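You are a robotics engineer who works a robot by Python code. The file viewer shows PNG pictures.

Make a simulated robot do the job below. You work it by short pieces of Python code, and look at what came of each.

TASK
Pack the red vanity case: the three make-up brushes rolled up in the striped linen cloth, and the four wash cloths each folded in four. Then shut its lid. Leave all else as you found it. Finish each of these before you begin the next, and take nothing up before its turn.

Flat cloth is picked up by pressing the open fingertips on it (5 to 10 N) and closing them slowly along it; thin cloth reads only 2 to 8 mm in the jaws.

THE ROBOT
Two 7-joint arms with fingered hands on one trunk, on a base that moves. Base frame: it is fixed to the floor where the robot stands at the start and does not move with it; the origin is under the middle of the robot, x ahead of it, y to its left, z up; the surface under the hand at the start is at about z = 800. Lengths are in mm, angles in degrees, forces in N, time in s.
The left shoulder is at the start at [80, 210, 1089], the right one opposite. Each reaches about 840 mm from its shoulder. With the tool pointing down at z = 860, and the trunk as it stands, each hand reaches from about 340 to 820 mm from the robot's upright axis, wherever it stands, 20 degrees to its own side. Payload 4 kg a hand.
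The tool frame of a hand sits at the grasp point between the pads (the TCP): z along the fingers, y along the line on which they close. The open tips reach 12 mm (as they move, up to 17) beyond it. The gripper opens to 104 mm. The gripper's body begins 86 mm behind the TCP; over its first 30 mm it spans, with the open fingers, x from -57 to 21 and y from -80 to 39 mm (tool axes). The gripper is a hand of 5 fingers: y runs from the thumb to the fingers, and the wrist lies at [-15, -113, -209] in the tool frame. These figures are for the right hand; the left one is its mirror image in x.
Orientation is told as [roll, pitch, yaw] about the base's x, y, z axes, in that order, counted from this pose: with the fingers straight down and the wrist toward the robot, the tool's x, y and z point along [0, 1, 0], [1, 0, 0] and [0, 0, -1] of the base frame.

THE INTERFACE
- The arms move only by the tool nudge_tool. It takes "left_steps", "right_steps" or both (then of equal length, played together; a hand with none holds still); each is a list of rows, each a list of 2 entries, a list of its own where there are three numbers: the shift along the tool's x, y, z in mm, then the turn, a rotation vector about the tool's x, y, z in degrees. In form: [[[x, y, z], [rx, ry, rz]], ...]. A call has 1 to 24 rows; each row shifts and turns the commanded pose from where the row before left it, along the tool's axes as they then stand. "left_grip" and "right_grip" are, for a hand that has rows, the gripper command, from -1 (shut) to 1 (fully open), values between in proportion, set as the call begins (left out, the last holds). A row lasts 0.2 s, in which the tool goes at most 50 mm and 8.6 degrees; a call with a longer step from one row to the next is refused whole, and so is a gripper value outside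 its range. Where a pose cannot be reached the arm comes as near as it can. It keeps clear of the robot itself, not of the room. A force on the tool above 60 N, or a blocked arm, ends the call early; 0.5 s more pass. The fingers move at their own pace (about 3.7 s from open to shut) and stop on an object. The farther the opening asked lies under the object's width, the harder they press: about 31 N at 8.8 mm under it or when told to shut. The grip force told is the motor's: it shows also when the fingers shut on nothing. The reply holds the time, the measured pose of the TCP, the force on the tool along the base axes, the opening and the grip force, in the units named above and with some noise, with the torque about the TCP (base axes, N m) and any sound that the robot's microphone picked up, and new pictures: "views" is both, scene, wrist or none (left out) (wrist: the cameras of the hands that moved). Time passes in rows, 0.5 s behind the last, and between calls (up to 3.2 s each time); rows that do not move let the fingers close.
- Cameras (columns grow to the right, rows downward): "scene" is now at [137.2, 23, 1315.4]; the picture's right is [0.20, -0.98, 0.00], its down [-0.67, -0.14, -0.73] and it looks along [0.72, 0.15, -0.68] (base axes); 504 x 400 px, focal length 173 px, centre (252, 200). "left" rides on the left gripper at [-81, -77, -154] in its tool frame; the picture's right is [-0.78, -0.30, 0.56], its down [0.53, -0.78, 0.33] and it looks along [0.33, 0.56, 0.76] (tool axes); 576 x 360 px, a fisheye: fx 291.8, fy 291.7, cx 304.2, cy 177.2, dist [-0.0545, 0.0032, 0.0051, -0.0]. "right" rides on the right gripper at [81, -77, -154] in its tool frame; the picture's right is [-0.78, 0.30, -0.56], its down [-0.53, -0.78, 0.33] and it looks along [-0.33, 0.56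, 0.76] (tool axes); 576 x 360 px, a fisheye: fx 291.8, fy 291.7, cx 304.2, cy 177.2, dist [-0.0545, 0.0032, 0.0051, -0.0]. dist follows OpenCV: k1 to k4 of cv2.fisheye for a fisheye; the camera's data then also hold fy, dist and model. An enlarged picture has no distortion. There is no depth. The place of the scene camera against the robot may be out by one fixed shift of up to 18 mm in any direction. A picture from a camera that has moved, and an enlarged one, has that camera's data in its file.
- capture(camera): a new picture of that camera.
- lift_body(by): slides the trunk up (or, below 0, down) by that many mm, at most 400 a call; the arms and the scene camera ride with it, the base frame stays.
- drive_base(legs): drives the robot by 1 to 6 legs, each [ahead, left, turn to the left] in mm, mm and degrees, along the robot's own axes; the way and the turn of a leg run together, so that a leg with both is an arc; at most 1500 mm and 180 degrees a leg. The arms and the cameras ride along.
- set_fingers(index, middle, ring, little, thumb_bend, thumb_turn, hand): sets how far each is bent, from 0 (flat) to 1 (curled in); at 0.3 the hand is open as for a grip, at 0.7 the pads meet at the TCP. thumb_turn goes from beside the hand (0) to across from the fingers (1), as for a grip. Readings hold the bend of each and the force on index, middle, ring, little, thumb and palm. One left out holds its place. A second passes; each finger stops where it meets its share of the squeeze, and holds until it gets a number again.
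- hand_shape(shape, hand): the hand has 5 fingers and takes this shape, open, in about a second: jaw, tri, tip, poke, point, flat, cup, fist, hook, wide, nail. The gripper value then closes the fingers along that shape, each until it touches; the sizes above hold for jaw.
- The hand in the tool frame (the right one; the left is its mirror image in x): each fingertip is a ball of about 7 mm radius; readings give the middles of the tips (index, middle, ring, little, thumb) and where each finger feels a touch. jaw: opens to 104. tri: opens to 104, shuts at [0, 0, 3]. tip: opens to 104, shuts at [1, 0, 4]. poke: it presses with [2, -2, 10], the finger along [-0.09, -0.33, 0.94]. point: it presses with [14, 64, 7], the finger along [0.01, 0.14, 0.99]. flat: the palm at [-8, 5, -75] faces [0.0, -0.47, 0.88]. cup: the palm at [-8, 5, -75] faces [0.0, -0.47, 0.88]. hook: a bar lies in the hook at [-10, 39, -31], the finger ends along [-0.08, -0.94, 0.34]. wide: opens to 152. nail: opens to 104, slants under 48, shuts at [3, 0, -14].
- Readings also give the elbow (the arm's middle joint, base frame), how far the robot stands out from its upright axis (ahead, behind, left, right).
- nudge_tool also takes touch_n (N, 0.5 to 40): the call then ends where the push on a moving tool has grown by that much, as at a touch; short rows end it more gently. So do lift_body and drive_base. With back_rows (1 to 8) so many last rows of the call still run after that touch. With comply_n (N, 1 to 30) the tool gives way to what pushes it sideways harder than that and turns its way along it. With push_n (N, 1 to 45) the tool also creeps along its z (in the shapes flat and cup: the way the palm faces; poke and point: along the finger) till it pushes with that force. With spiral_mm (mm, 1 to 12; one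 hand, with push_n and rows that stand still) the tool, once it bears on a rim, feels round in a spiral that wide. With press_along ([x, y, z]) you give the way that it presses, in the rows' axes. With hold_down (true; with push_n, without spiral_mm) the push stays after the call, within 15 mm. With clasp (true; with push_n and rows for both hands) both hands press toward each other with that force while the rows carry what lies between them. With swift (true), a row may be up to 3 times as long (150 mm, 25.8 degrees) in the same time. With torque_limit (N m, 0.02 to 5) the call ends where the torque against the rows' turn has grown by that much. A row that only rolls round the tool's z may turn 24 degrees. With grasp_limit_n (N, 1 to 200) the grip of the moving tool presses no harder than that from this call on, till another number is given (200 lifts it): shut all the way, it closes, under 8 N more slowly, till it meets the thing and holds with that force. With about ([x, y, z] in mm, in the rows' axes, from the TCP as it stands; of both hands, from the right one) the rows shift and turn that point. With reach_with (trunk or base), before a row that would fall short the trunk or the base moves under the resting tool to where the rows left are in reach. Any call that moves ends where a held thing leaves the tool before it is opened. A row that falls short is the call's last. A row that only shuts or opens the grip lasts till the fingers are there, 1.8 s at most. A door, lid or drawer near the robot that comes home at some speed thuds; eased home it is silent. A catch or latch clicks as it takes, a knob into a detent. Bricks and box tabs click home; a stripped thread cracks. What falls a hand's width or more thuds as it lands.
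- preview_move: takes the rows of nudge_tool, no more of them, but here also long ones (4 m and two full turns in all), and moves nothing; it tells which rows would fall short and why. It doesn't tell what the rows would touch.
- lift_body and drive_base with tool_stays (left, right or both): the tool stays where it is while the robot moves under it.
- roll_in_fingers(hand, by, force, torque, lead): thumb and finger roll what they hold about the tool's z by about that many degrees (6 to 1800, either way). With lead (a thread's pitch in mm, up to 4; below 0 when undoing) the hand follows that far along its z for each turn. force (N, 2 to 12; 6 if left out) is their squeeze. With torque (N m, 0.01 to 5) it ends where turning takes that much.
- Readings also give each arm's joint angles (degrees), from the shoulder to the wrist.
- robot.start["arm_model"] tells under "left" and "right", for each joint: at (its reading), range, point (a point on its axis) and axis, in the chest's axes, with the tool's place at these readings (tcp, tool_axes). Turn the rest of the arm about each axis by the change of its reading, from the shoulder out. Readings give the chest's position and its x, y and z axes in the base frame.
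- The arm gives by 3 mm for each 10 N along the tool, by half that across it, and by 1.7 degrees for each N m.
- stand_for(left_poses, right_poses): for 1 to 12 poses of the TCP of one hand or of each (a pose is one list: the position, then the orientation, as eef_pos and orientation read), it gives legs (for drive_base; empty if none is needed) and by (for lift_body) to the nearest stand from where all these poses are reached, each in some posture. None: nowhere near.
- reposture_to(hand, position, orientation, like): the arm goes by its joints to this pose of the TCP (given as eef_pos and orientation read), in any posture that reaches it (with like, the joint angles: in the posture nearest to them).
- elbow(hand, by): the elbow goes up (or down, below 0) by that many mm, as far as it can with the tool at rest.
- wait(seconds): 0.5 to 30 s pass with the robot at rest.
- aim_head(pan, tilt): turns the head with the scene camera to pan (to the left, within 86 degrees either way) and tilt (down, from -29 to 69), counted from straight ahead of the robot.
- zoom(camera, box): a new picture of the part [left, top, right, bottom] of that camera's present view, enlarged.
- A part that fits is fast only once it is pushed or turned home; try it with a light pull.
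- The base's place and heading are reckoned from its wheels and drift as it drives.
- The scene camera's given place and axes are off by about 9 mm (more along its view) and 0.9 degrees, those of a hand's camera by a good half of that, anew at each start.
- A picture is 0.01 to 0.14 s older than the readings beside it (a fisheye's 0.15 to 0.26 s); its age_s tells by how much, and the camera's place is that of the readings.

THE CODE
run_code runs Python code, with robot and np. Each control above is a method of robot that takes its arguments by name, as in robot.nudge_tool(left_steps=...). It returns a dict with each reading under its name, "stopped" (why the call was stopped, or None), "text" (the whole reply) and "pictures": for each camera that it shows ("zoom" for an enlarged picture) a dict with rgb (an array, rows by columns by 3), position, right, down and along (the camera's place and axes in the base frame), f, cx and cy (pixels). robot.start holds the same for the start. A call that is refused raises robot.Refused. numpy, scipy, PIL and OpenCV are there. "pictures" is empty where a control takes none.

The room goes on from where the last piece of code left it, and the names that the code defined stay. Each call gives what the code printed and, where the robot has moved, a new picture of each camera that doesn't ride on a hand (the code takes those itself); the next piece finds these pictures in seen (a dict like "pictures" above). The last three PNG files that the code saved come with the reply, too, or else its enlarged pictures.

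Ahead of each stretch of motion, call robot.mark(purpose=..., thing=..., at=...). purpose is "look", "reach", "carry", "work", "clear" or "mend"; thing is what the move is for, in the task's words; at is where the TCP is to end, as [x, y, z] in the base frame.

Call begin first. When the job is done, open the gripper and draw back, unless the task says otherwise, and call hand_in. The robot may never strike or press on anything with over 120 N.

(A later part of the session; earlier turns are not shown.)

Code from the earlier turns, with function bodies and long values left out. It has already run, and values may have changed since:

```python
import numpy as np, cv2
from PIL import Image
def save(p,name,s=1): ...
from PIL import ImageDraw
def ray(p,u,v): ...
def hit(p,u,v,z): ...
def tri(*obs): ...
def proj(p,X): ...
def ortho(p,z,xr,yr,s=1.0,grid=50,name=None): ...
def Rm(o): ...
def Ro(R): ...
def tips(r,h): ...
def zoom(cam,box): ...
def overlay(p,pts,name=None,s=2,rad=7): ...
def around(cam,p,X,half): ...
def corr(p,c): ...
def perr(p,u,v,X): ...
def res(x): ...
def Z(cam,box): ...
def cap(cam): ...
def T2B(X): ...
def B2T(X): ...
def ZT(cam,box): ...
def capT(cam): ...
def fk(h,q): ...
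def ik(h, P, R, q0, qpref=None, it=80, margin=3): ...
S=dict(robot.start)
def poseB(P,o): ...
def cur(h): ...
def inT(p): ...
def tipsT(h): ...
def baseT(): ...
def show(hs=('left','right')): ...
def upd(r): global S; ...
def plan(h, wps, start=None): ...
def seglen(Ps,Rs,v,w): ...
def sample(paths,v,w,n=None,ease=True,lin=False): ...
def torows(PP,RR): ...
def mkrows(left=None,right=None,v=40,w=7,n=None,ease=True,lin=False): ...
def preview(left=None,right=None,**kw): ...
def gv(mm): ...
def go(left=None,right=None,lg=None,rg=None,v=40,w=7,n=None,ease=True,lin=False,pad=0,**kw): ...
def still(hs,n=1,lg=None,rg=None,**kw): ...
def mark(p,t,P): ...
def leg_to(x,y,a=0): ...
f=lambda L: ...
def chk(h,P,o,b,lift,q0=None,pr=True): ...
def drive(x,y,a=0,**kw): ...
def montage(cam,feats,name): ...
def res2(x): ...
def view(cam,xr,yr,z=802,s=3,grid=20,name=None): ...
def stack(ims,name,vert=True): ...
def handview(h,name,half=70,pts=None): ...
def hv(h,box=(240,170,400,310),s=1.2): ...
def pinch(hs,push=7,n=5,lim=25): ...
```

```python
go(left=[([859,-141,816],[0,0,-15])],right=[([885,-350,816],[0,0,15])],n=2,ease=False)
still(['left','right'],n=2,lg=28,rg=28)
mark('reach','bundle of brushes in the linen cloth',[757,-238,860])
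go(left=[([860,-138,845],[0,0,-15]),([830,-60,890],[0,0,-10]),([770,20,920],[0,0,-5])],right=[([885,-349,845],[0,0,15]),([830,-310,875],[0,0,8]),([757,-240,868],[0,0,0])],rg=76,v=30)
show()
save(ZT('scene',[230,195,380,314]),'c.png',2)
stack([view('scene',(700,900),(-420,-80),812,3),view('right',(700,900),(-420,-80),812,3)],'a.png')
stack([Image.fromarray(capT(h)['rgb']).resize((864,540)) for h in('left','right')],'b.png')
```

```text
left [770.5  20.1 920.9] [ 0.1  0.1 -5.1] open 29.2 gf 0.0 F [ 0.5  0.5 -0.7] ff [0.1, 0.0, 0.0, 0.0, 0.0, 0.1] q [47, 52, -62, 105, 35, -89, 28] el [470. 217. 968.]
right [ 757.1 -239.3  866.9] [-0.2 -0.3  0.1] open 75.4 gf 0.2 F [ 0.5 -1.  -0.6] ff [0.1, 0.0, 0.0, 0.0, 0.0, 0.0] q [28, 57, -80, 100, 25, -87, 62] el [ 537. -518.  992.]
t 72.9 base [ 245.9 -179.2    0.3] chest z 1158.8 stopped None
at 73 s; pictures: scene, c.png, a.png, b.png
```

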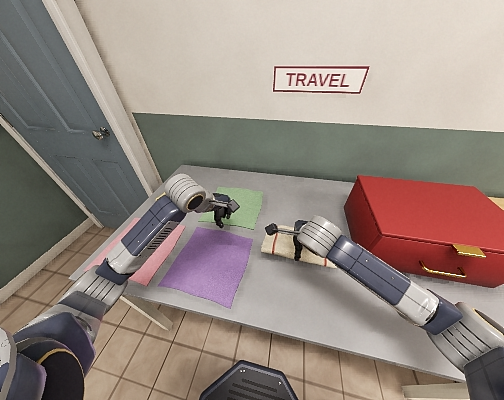

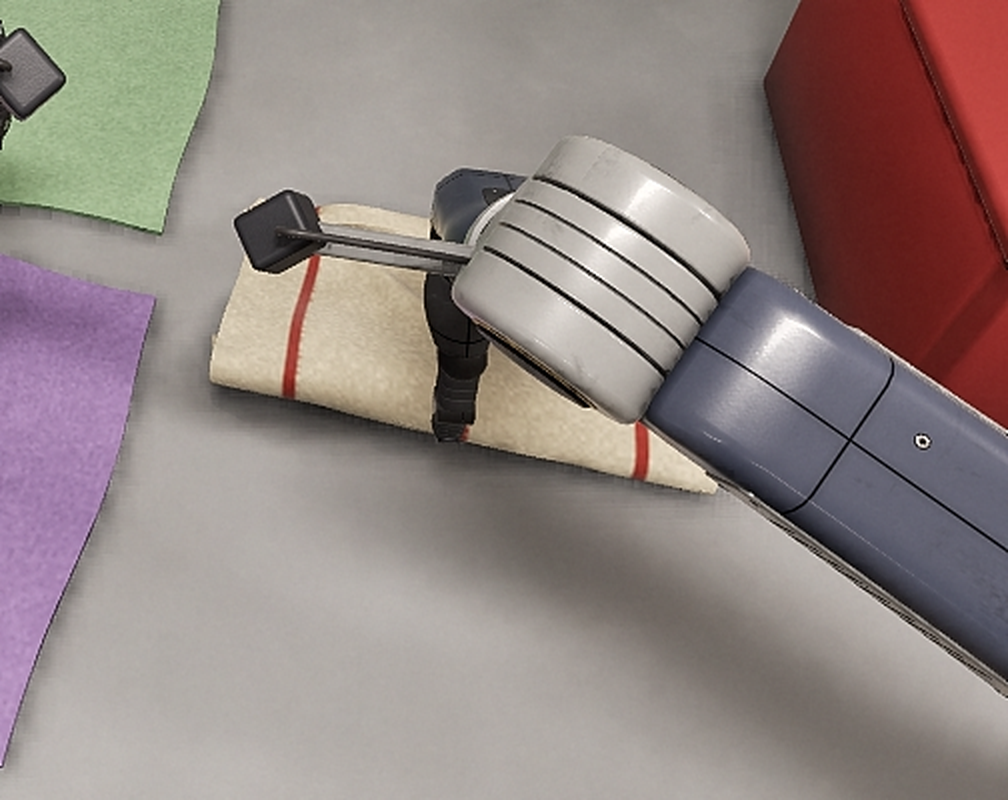

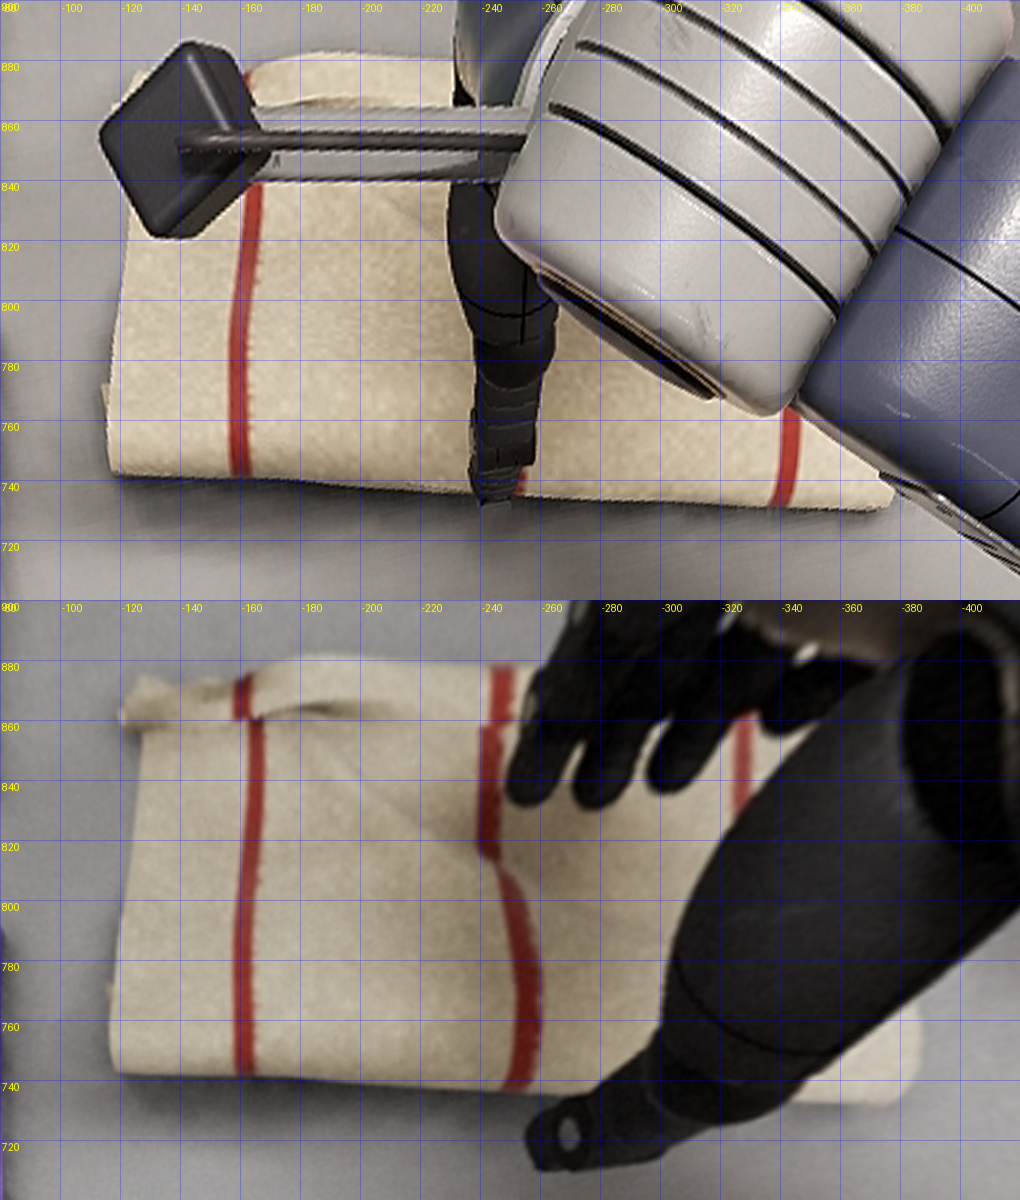

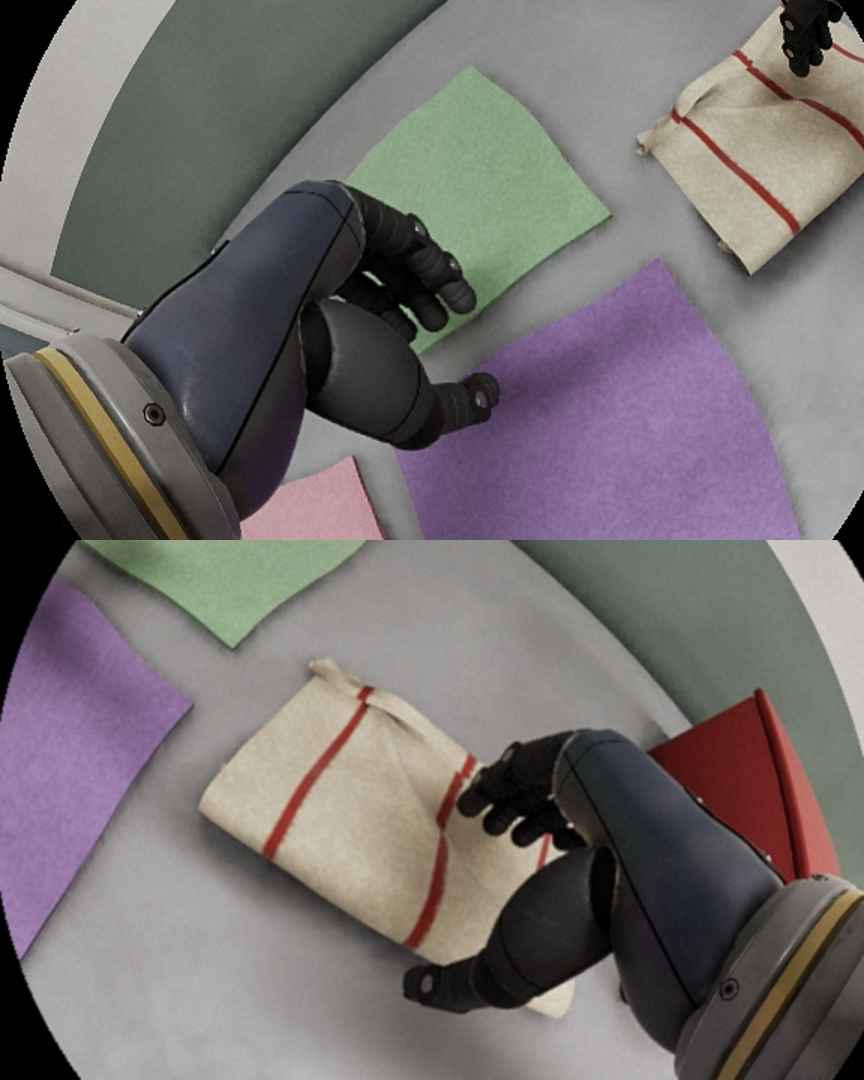

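```python
import matplotlib; matplotlib.use('Agg'); import matplotlib.pyplot as plt
def zoomat(cam,X,half):
    p=capT(cam); u,v=proj(p,np.array(X,float)); H,W=p['rgb'].shape[:2]; hh=half*H/W if cam=='scene' else half
    u=np.clip(u,half,W-half); v=np.clip(v,hh,H-hh); return ZT(cam,[u-half,v-hh,u+half,v+hh])
def redmask(p):
    a=p['rgb'].astype(float); return cv2.GaussianBlur(((a[...,0]>1.7*a[...,1])&(a[...,0]>50)).astype(np.float32),(0,0),1.0)
def samp(im,p,P):
    uv=proj(p,P).astype(np.float32); sh=uv.shape[:-1]; uv=uv.reshape(-1,sh[-1],2)
    o=cv2.remap(im,uv[...,0],uv[...,1],cv2.INTER_LINEAR); return o.reshape(sh+o.shape[2:])
A=zoomat('left',[800,-200,812],75); B=zoomat('right',[800,-200,812],100)
mA,mB=redmask(A),redmask(B)
xs=np.arange(720,890,1.);zs=np.arange(795,850,.5)
fig,ax=plt.subplots(2,1,figsize=(11,8))
for a,y0 in zip(ax,(-160,-246)):
    X,Zz,Y=np.meshgrid(xs,zs,np.arange(y0-14,y0+14,.5),indexing='ij'); P=np.stack([X,Y,Zz],-1)
    a.imshow((samp(mA,A,P)*samp(mB,B,P)).sum(2).T,origin='lower',extent=[xs[0],xs[-1],zs[0],zs[-1]]); a.grid(alpha=.3)
plt.savefig('a.png'); plt.close(); save(A,'b.png',1.6)
```

```text
Traceback (most recent call last):
  File "code41", line 2, in <module>
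    import matplotlib; matplotlib.use('Agg'); import matplotlib.pyplot as plt
    ^^^^^^^^^^^^^^^^^
ModuleNotFoundError: No module named 'matplotlib'
at 73 s; pictures: none, as the robot has not moved
```

```python
def zoomat(cam,X,half):
    p=capT(cam); u,v=proj(p,np.array(X,float)); H,W=p['rgb'].shape[:2]; hh=half*H/W if cam=='scene' else half
    u=np.clip(u,half,W-half); v=np.clip(v,hh,H-hh); return ZT(cam,[u-half,v-hh,u+half,v+hh])
def redmask(p):
    a=p['rgb'].astype(float); return cv2.GaussianBlur(((a[...,0]>1.7*a[...,1])&(a[...,0]>50)).astype(np.float32),(0,0),1.0)
def samp(im,p,P):
    uv=proj(p,P).astype(np.float32); sh=uv.shape[:-1]; uv=uv.reshape(-1,sh[-1],2)
    o=cv2.remap(im,uv[...,0],uv[...,1],cv2.INTER_LINEAR); return o.reshape(sh+o.shape[2:])
def profile(A,B,y0,xr,zr=(795,850),s=6):
    mA,mB=redmask(A),redmask(B); xs=np.arange(*xr,1.); zs=np.arange(*zr,1.)
    X,Zz,Y=np.meshgrid(xs,zs,np.arange(y0-14,y0+14,.5),indexing='ij'); P=np.stack([X,Y,Zz],-1)
    M=(samp(mA,A,P)*samp(mB,B,P)).sum(2).T[::-1]; im=Image.fromarray((255*M/max(M.max(),1e-6)).astype(np.uint8)).resize((len(xs)*s,len(zs)*s),Image.BILINEAR).convert('RGB'); d=ImageDraw.Draw(im)
    for x in range(xr[0],xr[1],10): d.line([((x-xr[0])*s,0),((x-xr[0])*s,im.height)],fill=(60,60,160)); d.text(((x-xr[0])*s+2,2),str(x),fill=(255,255,0))
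    for z in range(800,zr[1],10): d.line([(0,(zr[1]-z)*s),(im.width,(zr[1]-z)*s)],fill=(60,60,160)); d.text((2,(zr[1]-z)*s),str(z),fill=(255,255,0))
    return im
A=zoomat('left',[800,-200,812],75); B=zoomat('right',[800,-200,812],100)
stack([profile(A,B,y,(720,890)) for y in(-160,-246)],'a.png'); save(A,'b.png',1.6)
```

```text
at 73 s; pictures: a.png, b.png
```

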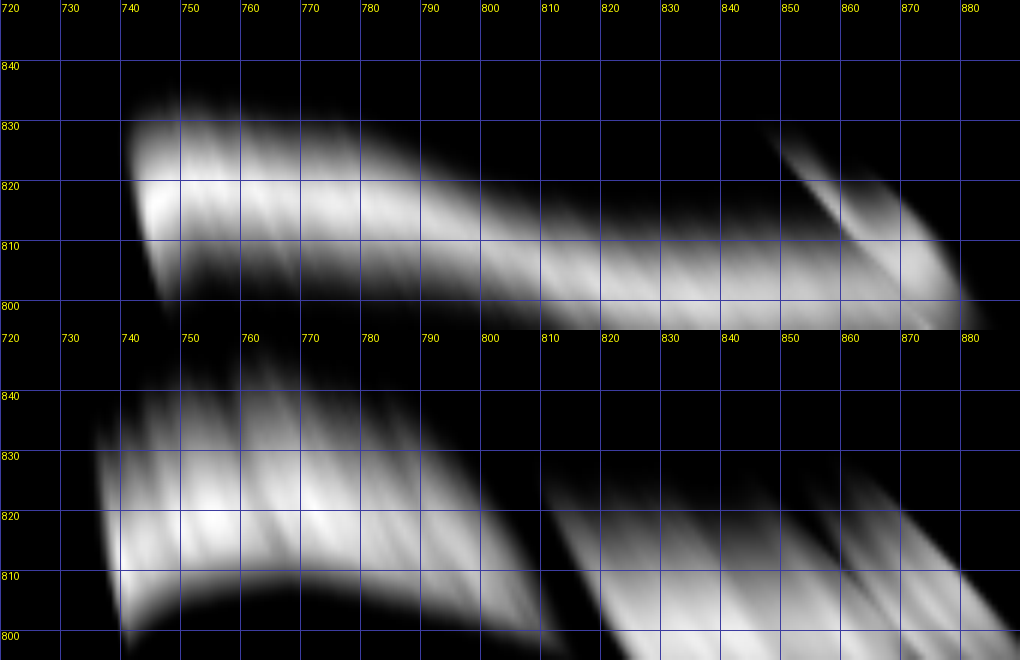

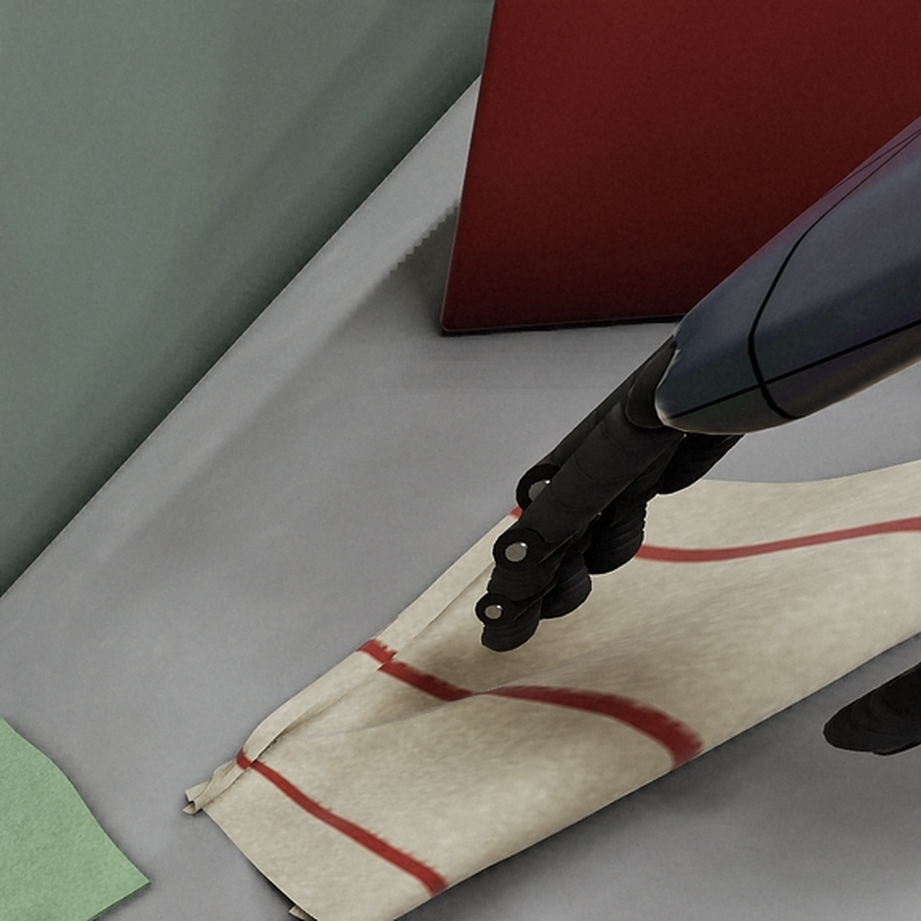

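```python
mark('reach','bundle of brushes in the linen cloth',[764.5,-241,813])
go(right=[([763,-241,840],[0,0,-1.5]),([764.5,-241,813.5],[0,0,-2])],rg=66,v=14); show(['right'])
still(['right'],n=5,rg=20,grasp_limit_n=12); show(['right']); print(S['right_fingertips'])
A=zoomat('left',[790,-200,812],75); save(A,'b.png',1.6); save(zoomat('right',[780,-230,812],110),'a.png',1.6)
```

```text
right [ 764.2 -240.8  813.6] [ 0.2  0.  -1.9] open 66.7 gf 0.0 F [ 0.4 -0.1  2.2] ff [0.0, 0.0, 0.1, 0.0, 0.0, 0.1] q [29, 52, -84, 95, 19, -80, 64] el [ 521. -515.  972.]
t 74.4 base [ 245.9 -179.2    0.3] chest z 1158.6 stopped None
right [ 764.1 -241.4  813.5] [ 0.3  0.  -1.9] open 15.4 gf 0.7 F [0.9 0.1 1.4] ff [0.0, 0.0, 0.0, 0.0, 0.3, 0.0] q [30, 52, -84, 95, 19, -80, 64] el [ 521. -516.  972.]
t 77.5 base [ 245.9 -179.2    0.3] chest z 1158.6 stopped None
[[5.7, 12.8, 3.8], [-10.9, 11.2, 3.1], [-27.8, 13.3, -0.3], [-43.6, 7.3, -12.1], [0.7, -21.1, 3.1]]
at 78 s; pictures: scene, b.png, a.png
```

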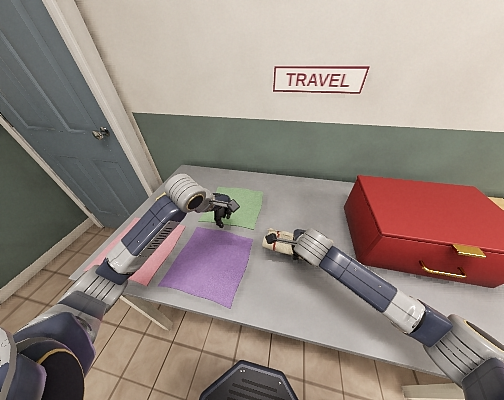

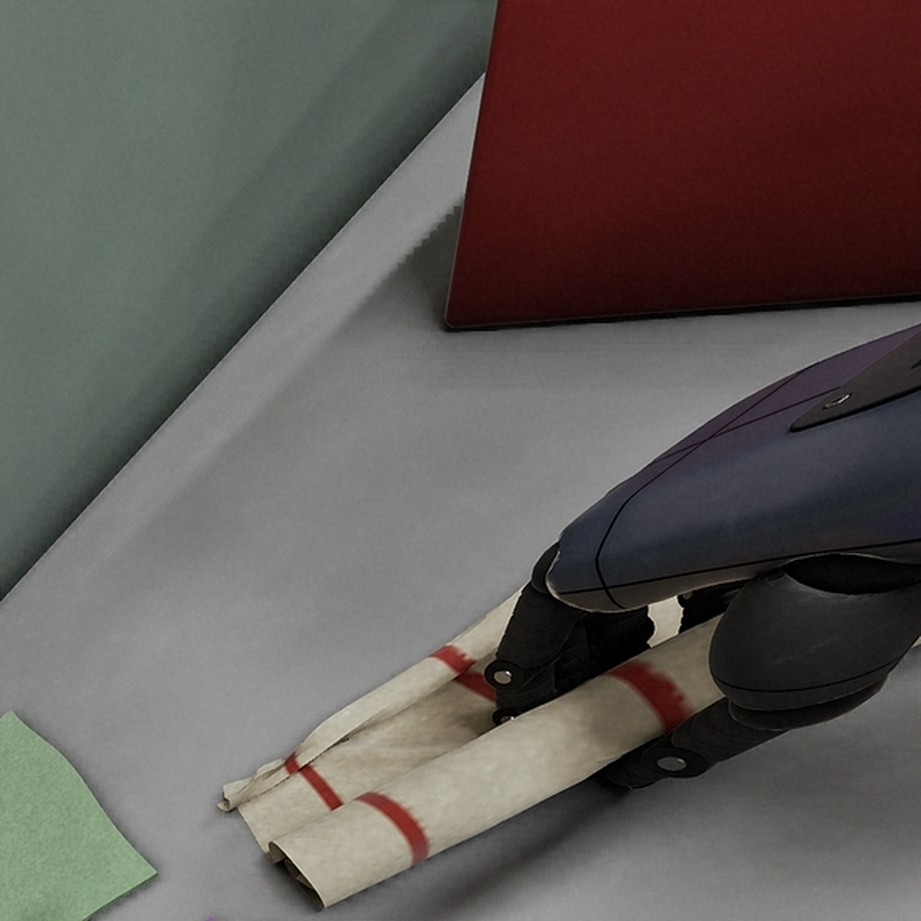

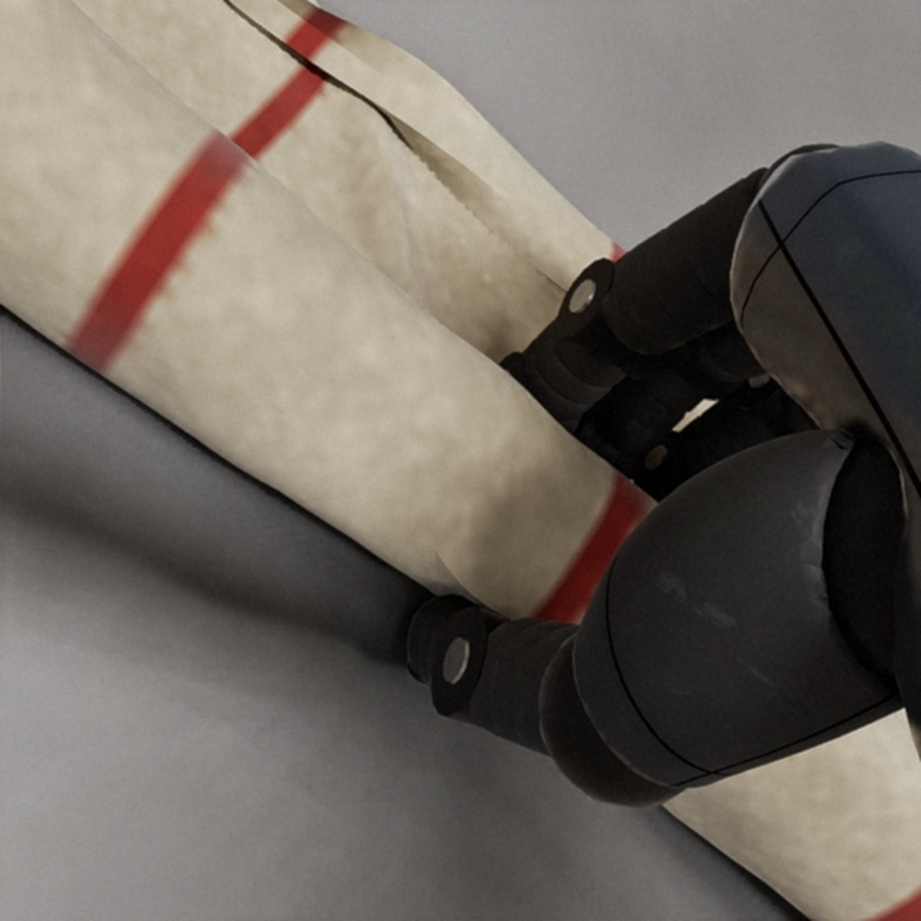

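```python
still(['right'],n=3,rg=0,grasp_limit_n=10); show(['right']); print(S['right_fingertips'])
A=zoomat('left',[780,-170,812],55); save(A,'b.png',1.6); save(zoomat('right',[780,-230,812],110),'a.png',1.6)
```

```text
right [ 764.3 -241.4  814.5] [ 0.3  0.  -1.9] open 12.9 gf 10.1 F [-0.1 -0.2  3.4] ff [0.0, 0.1, 0.0, 0.0, 1.1, 0.0] q [29, 52, -84, 95, 19, -80, 64] el [ 521. -516.  972.]
t 78.6 base [ 245.9 -179.2    0.3] chest z 1158.6 stopped None
[[5.9, 11.7, 4.4], [-11.2, 9.4, 3.7], [-27.8, 11.4, 0.3], [-43.6, 7.3, -12.1], [1.3, -18.9, 4.3]]
at 79 s; pictures: scene, b.png, a.png
```

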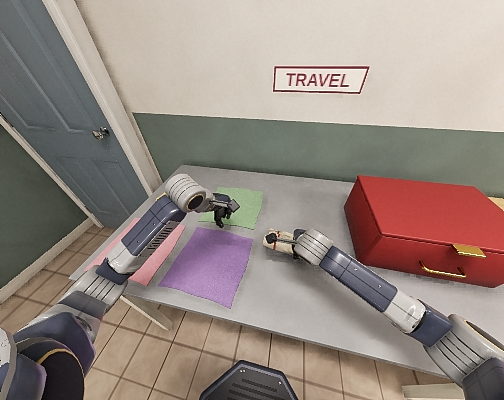

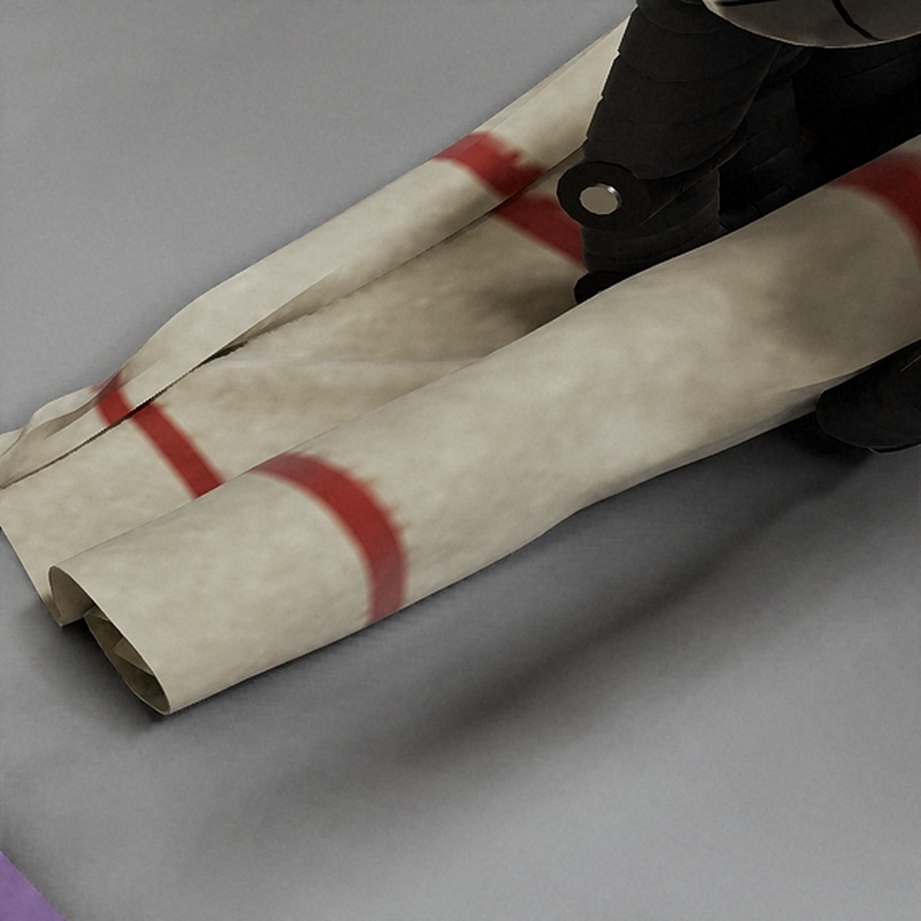

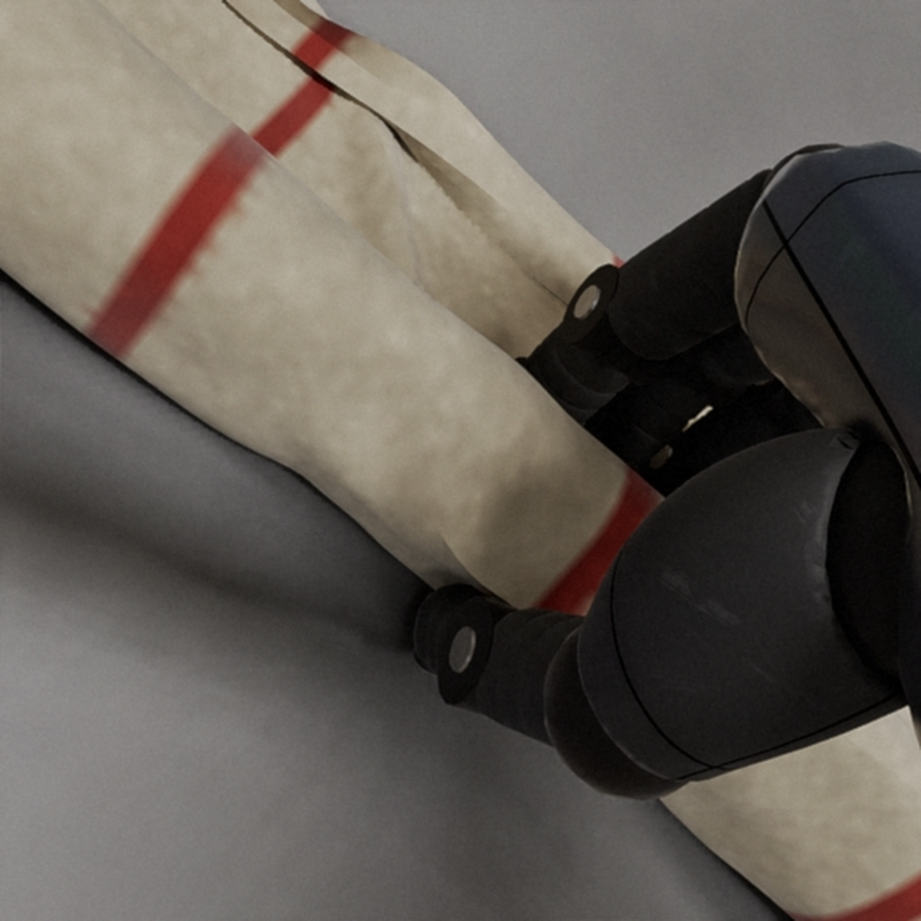

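```python
mark('work','linen cloth: wind its tail under the roll',[815,-241,818])
go(right=[([762,-241,840],[0,0,-2]),([740,-241,900],[0,0,-1]),([728,-241,932],[0,0,0])],v=16); show(['right'])
save(capT('left'),'a.png',1.8); save(zoomat('right',[735,-230,900],130),'b.png',1.6); save(zoomat('scene',[735,-240,880],60),'c.png',2)
```

```text
right [ 727.8 -240.4  930.9] [-0.2  0.1 -0.4] open 6.2 gf 9.7 F [ 2.  -1.7 -0.2] ff [0.0, 0.1, 0.0, 0.0, 1.1, 0.1] q [26, 63, -73, 109, 32, -100, 64] el [ 555. -516. 1016.]
t 80.9 base [ 245.9 -179.2    0.3] chest z 1158.4 stopped None
at 83 s; pictures: scene, a.png, b.png, c.png
```

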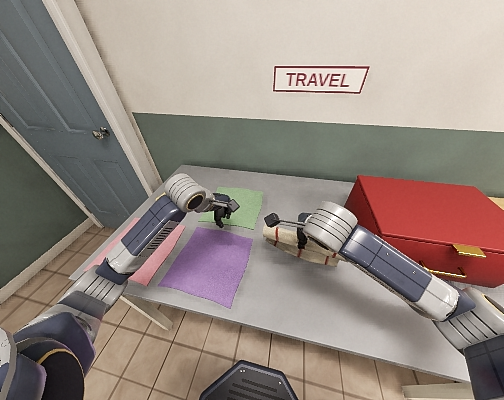

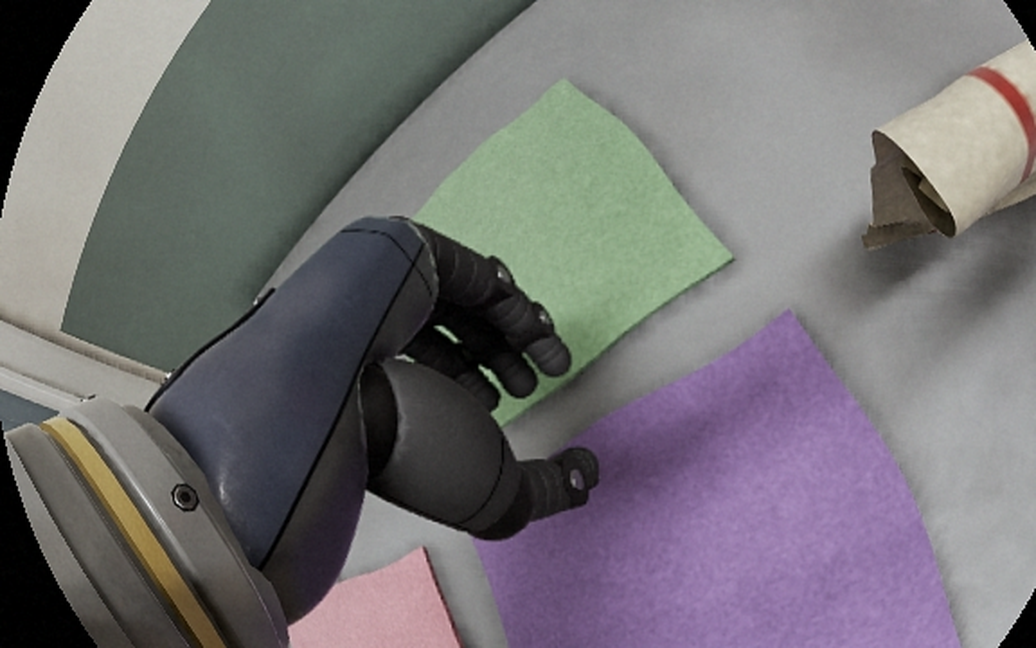

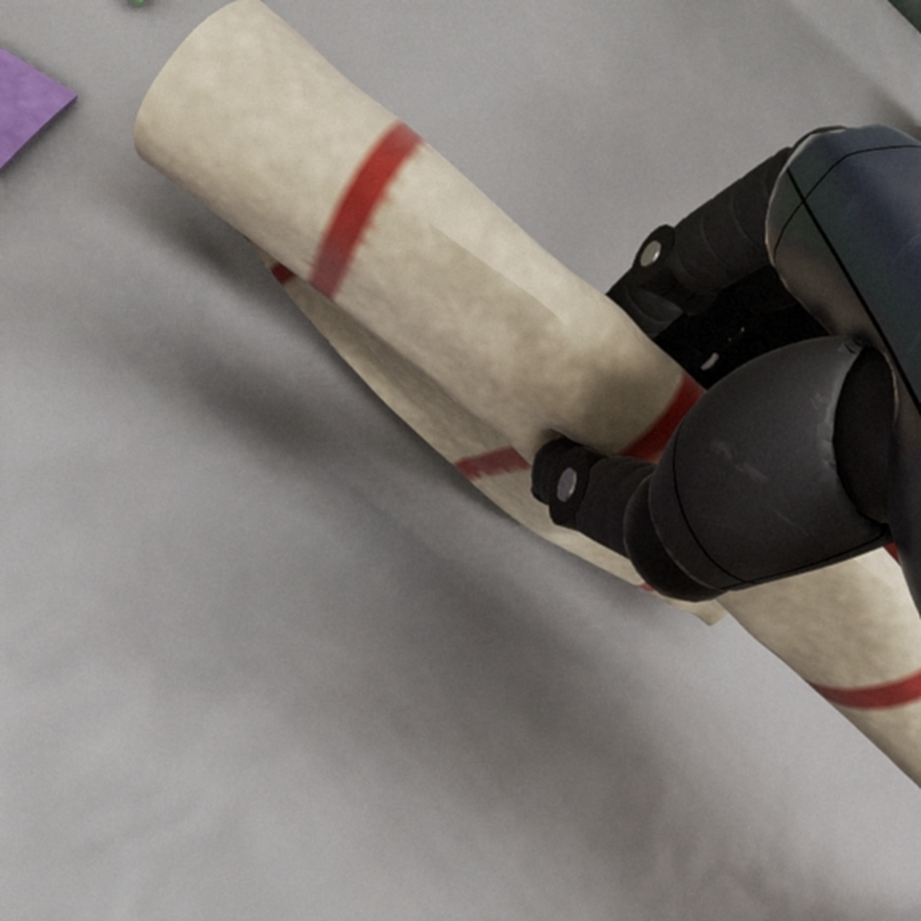

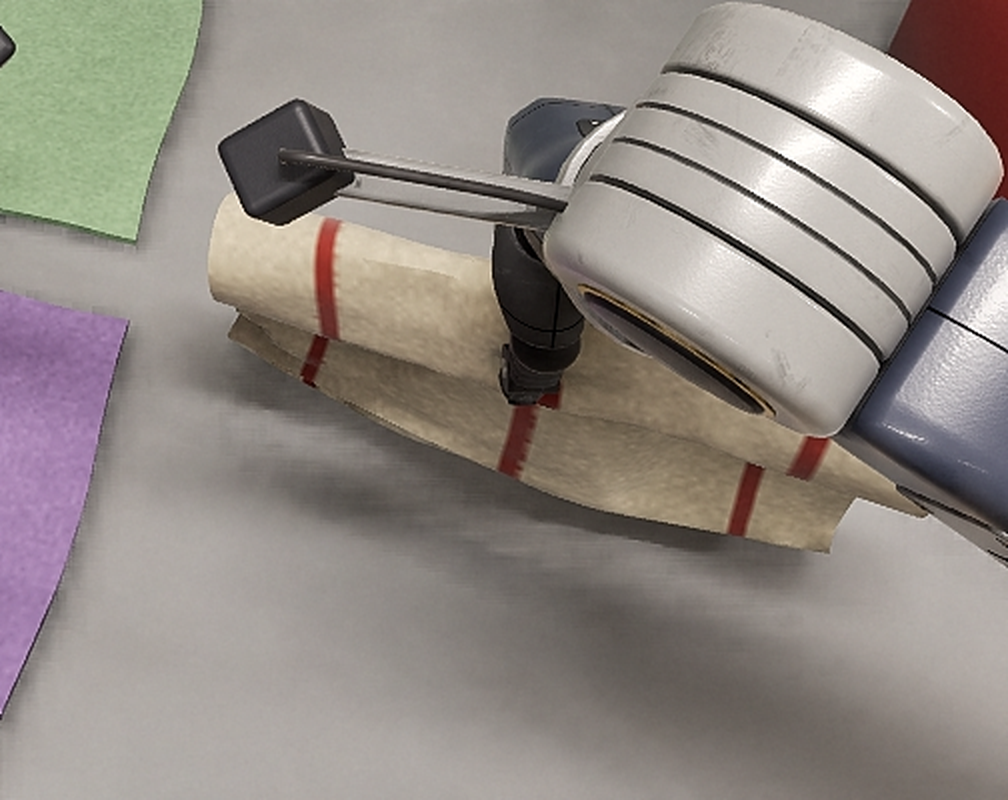

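```python
A=zoomat('right',[735,-230,900],130); B=zoomat('scene',[735,-240,880],60)
print('mid end',tri((A,462/1.6,470/1.6),(B,509/2,473/2)))
print('left end',tri((A,280/1.6,277/1.6),(B,309/2,383/2)))
print('right corner',tri((A,712/1.6,624/1.6),(B,829/2,551/2)))
save(ZT('left',[470,40,576,146]),'a.png',1.6)
```

```text
mid end (array([ 728.8, -246.9,  842.2]), [0.2, 0.2])
left end (array([ 762. , -164.3,  830.4]), [0.7, 0.7])
right corner (array([ 721. , -367.3,  841. ]), [0.2, 0.2])
at 87 s; pictures: a.png
```

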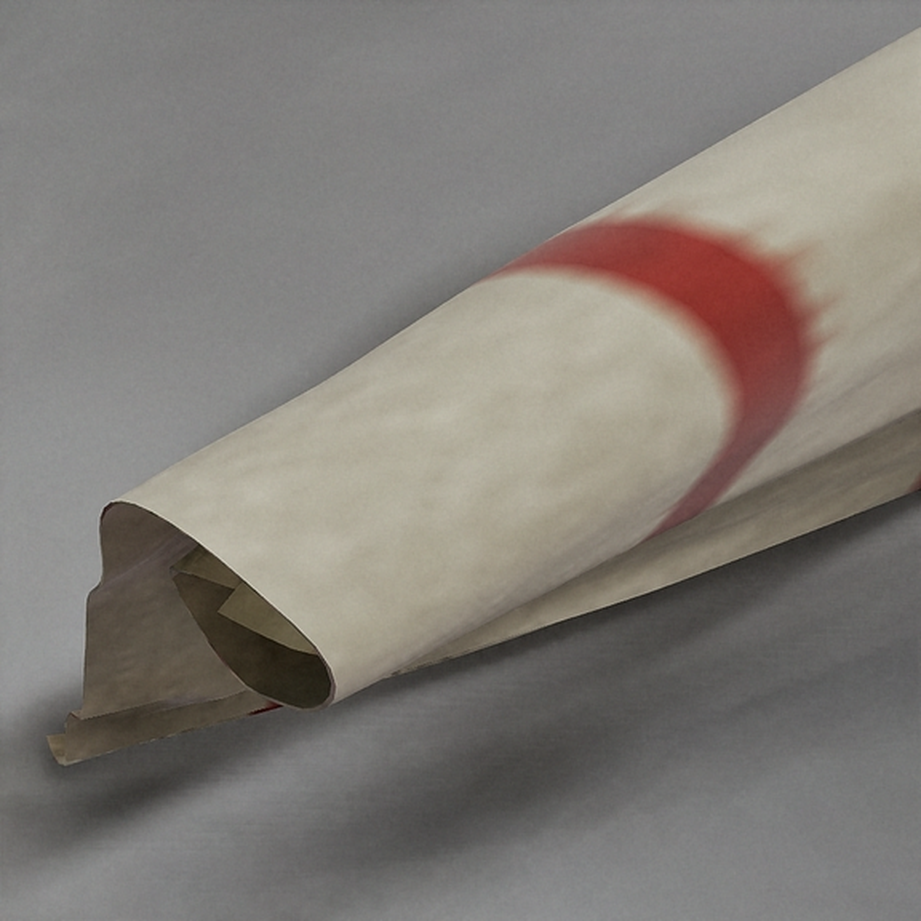

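```python
mark('work','linen cloth: wind its tail under the roll',[862,-241,817])
go(right=[([738,-241,895],[0,0,0]),([780,-241,872],[0,-3,0]),([828,-241,845],[0,-8,0]),([862,-241,819],[0,-12,0])],v=15); show(['right'])
save(capT('left'),'a.png',1.8); save(zoomat('right',[830,-230,815],130),'b.png',1.6); save(zoomat('scene',[830,-240,815],60),'c.png',2)
```

```text
right [ 861.9 -240.6  820.9] [  0.1 -12.1   0.3] open 6.0 gf 10.2 F [-0.9  0.1  3.8] ff [0.1, 0.1, 0.0, 0.1, 1.4, 0.1] q [24, 55, -82, 80, 12, -64, 63] el [ 540. -502.  984.]
t 90.2 base [ 245.9 -179.2    0.3] chest z 1159.2 stopped None
at 90 s; pictures: scene, a.png, b.png, c.png
```

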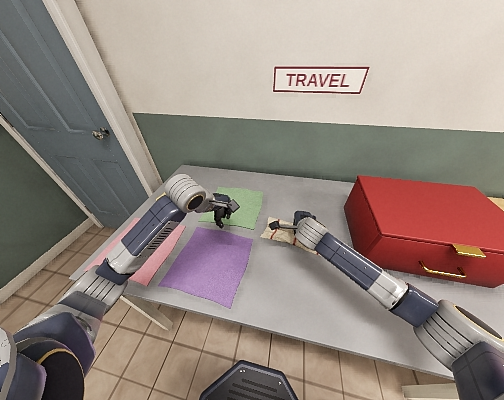

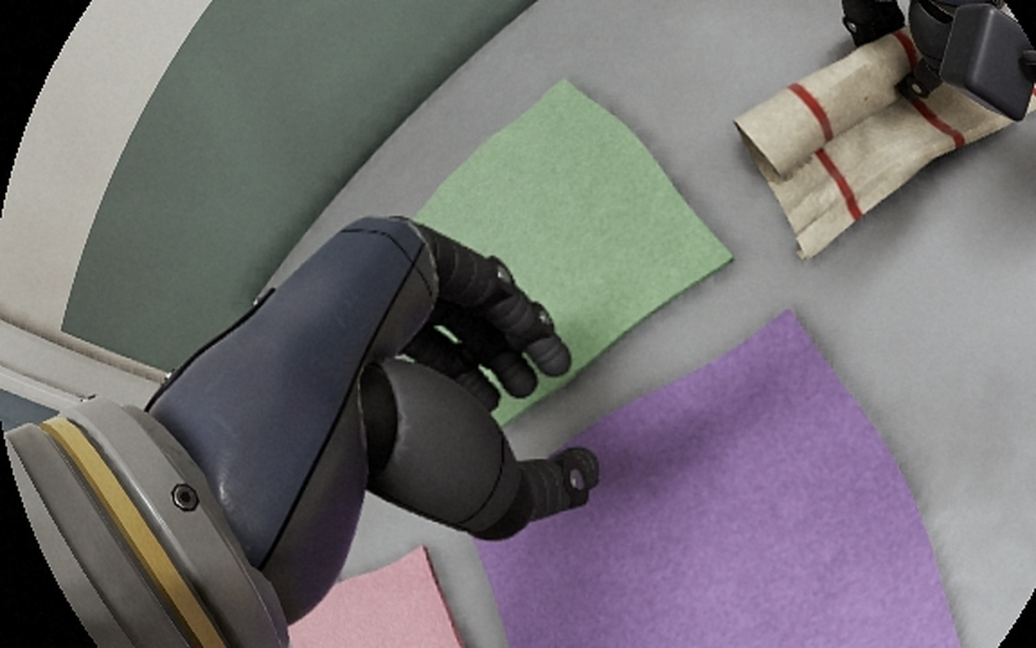

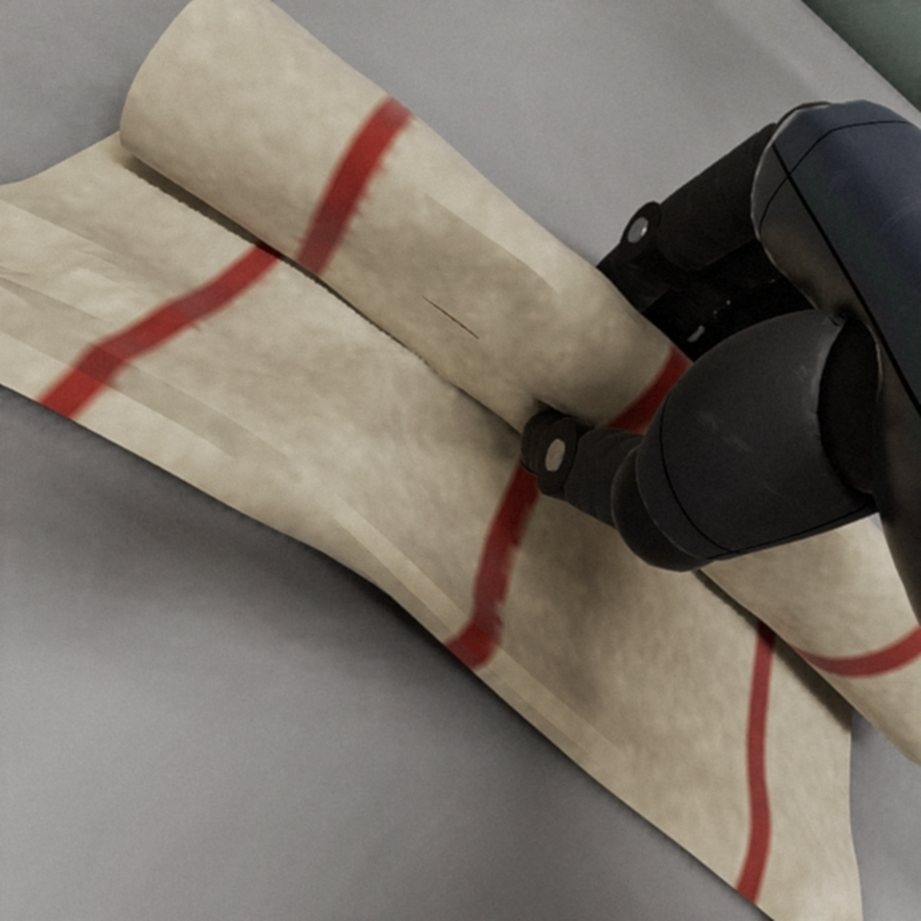

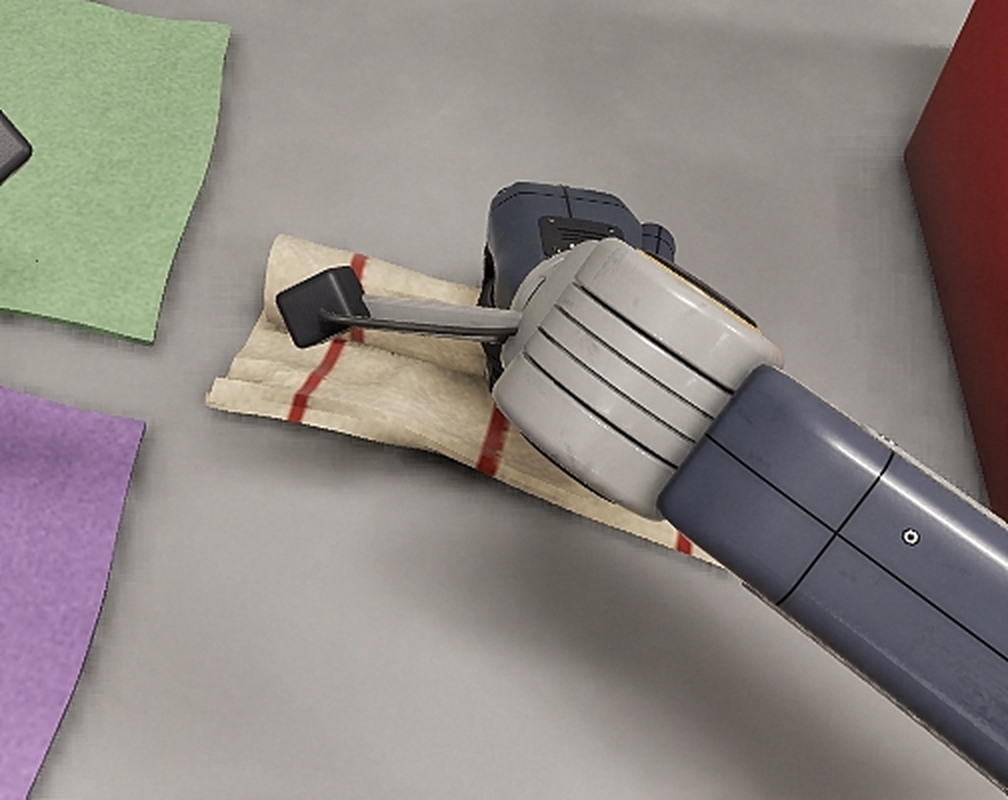

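```python
mark('clear','linen roll',[810,-345,865])
still(['right'],n=3,rg=58)
mark('reach','tail of the linen cloth',[805,-345,850])
go(right=[([856,-243,858],[0,-8,0]),([830,-300,872],[0,-3,8]),([800,-345,858],[0,0,15])],left=[([772,18,918],[0,0,-5]),([795,-50,895],[0,0,-10]),([815,-130,858],[0,0,-15])],v=28)
show()
save(zoomat('scene',[830,-240,815],60),'c.png',2)
stack([view('scene',(740,920),(-420,-80),806,3),view('right',(740,920),(-420,-80),806,3)],'a.png')
stack([Image.fromarray(capT(h)['rgb']).resize((864,540)) for h in('left','right')],'b.png')
```

```text
left [ 814.5 -130.5  858. ] [  0.1   0.3 -14.9] open 29.2 gf 0.1 F [ 1.4 -0.9 -0.3] ff [0.0, 0.0, 0.0, 0.0, 0.1, 0.1] q [22, 53, -66, 86, 29, -76, 34] el [535. 143. 972.]
right [ 799.6 -345.6  855.6] [ 0.   0.  14.7] open 57.5 gf 0.1 F [ 1.8 -0.8 -0.2] ff [0.1, 0.0, 0.0, 0.0, 0.1, 0.0] q [48, 59, -80, 94, 43, -67, 28] el [ 481. -587. 1001.]
t 94.6 base [ 245.9 -179.2    0.3] chest z 1158.6 stopped None
at 95 s; pictures: scene, c.png, a.png, b.png
```

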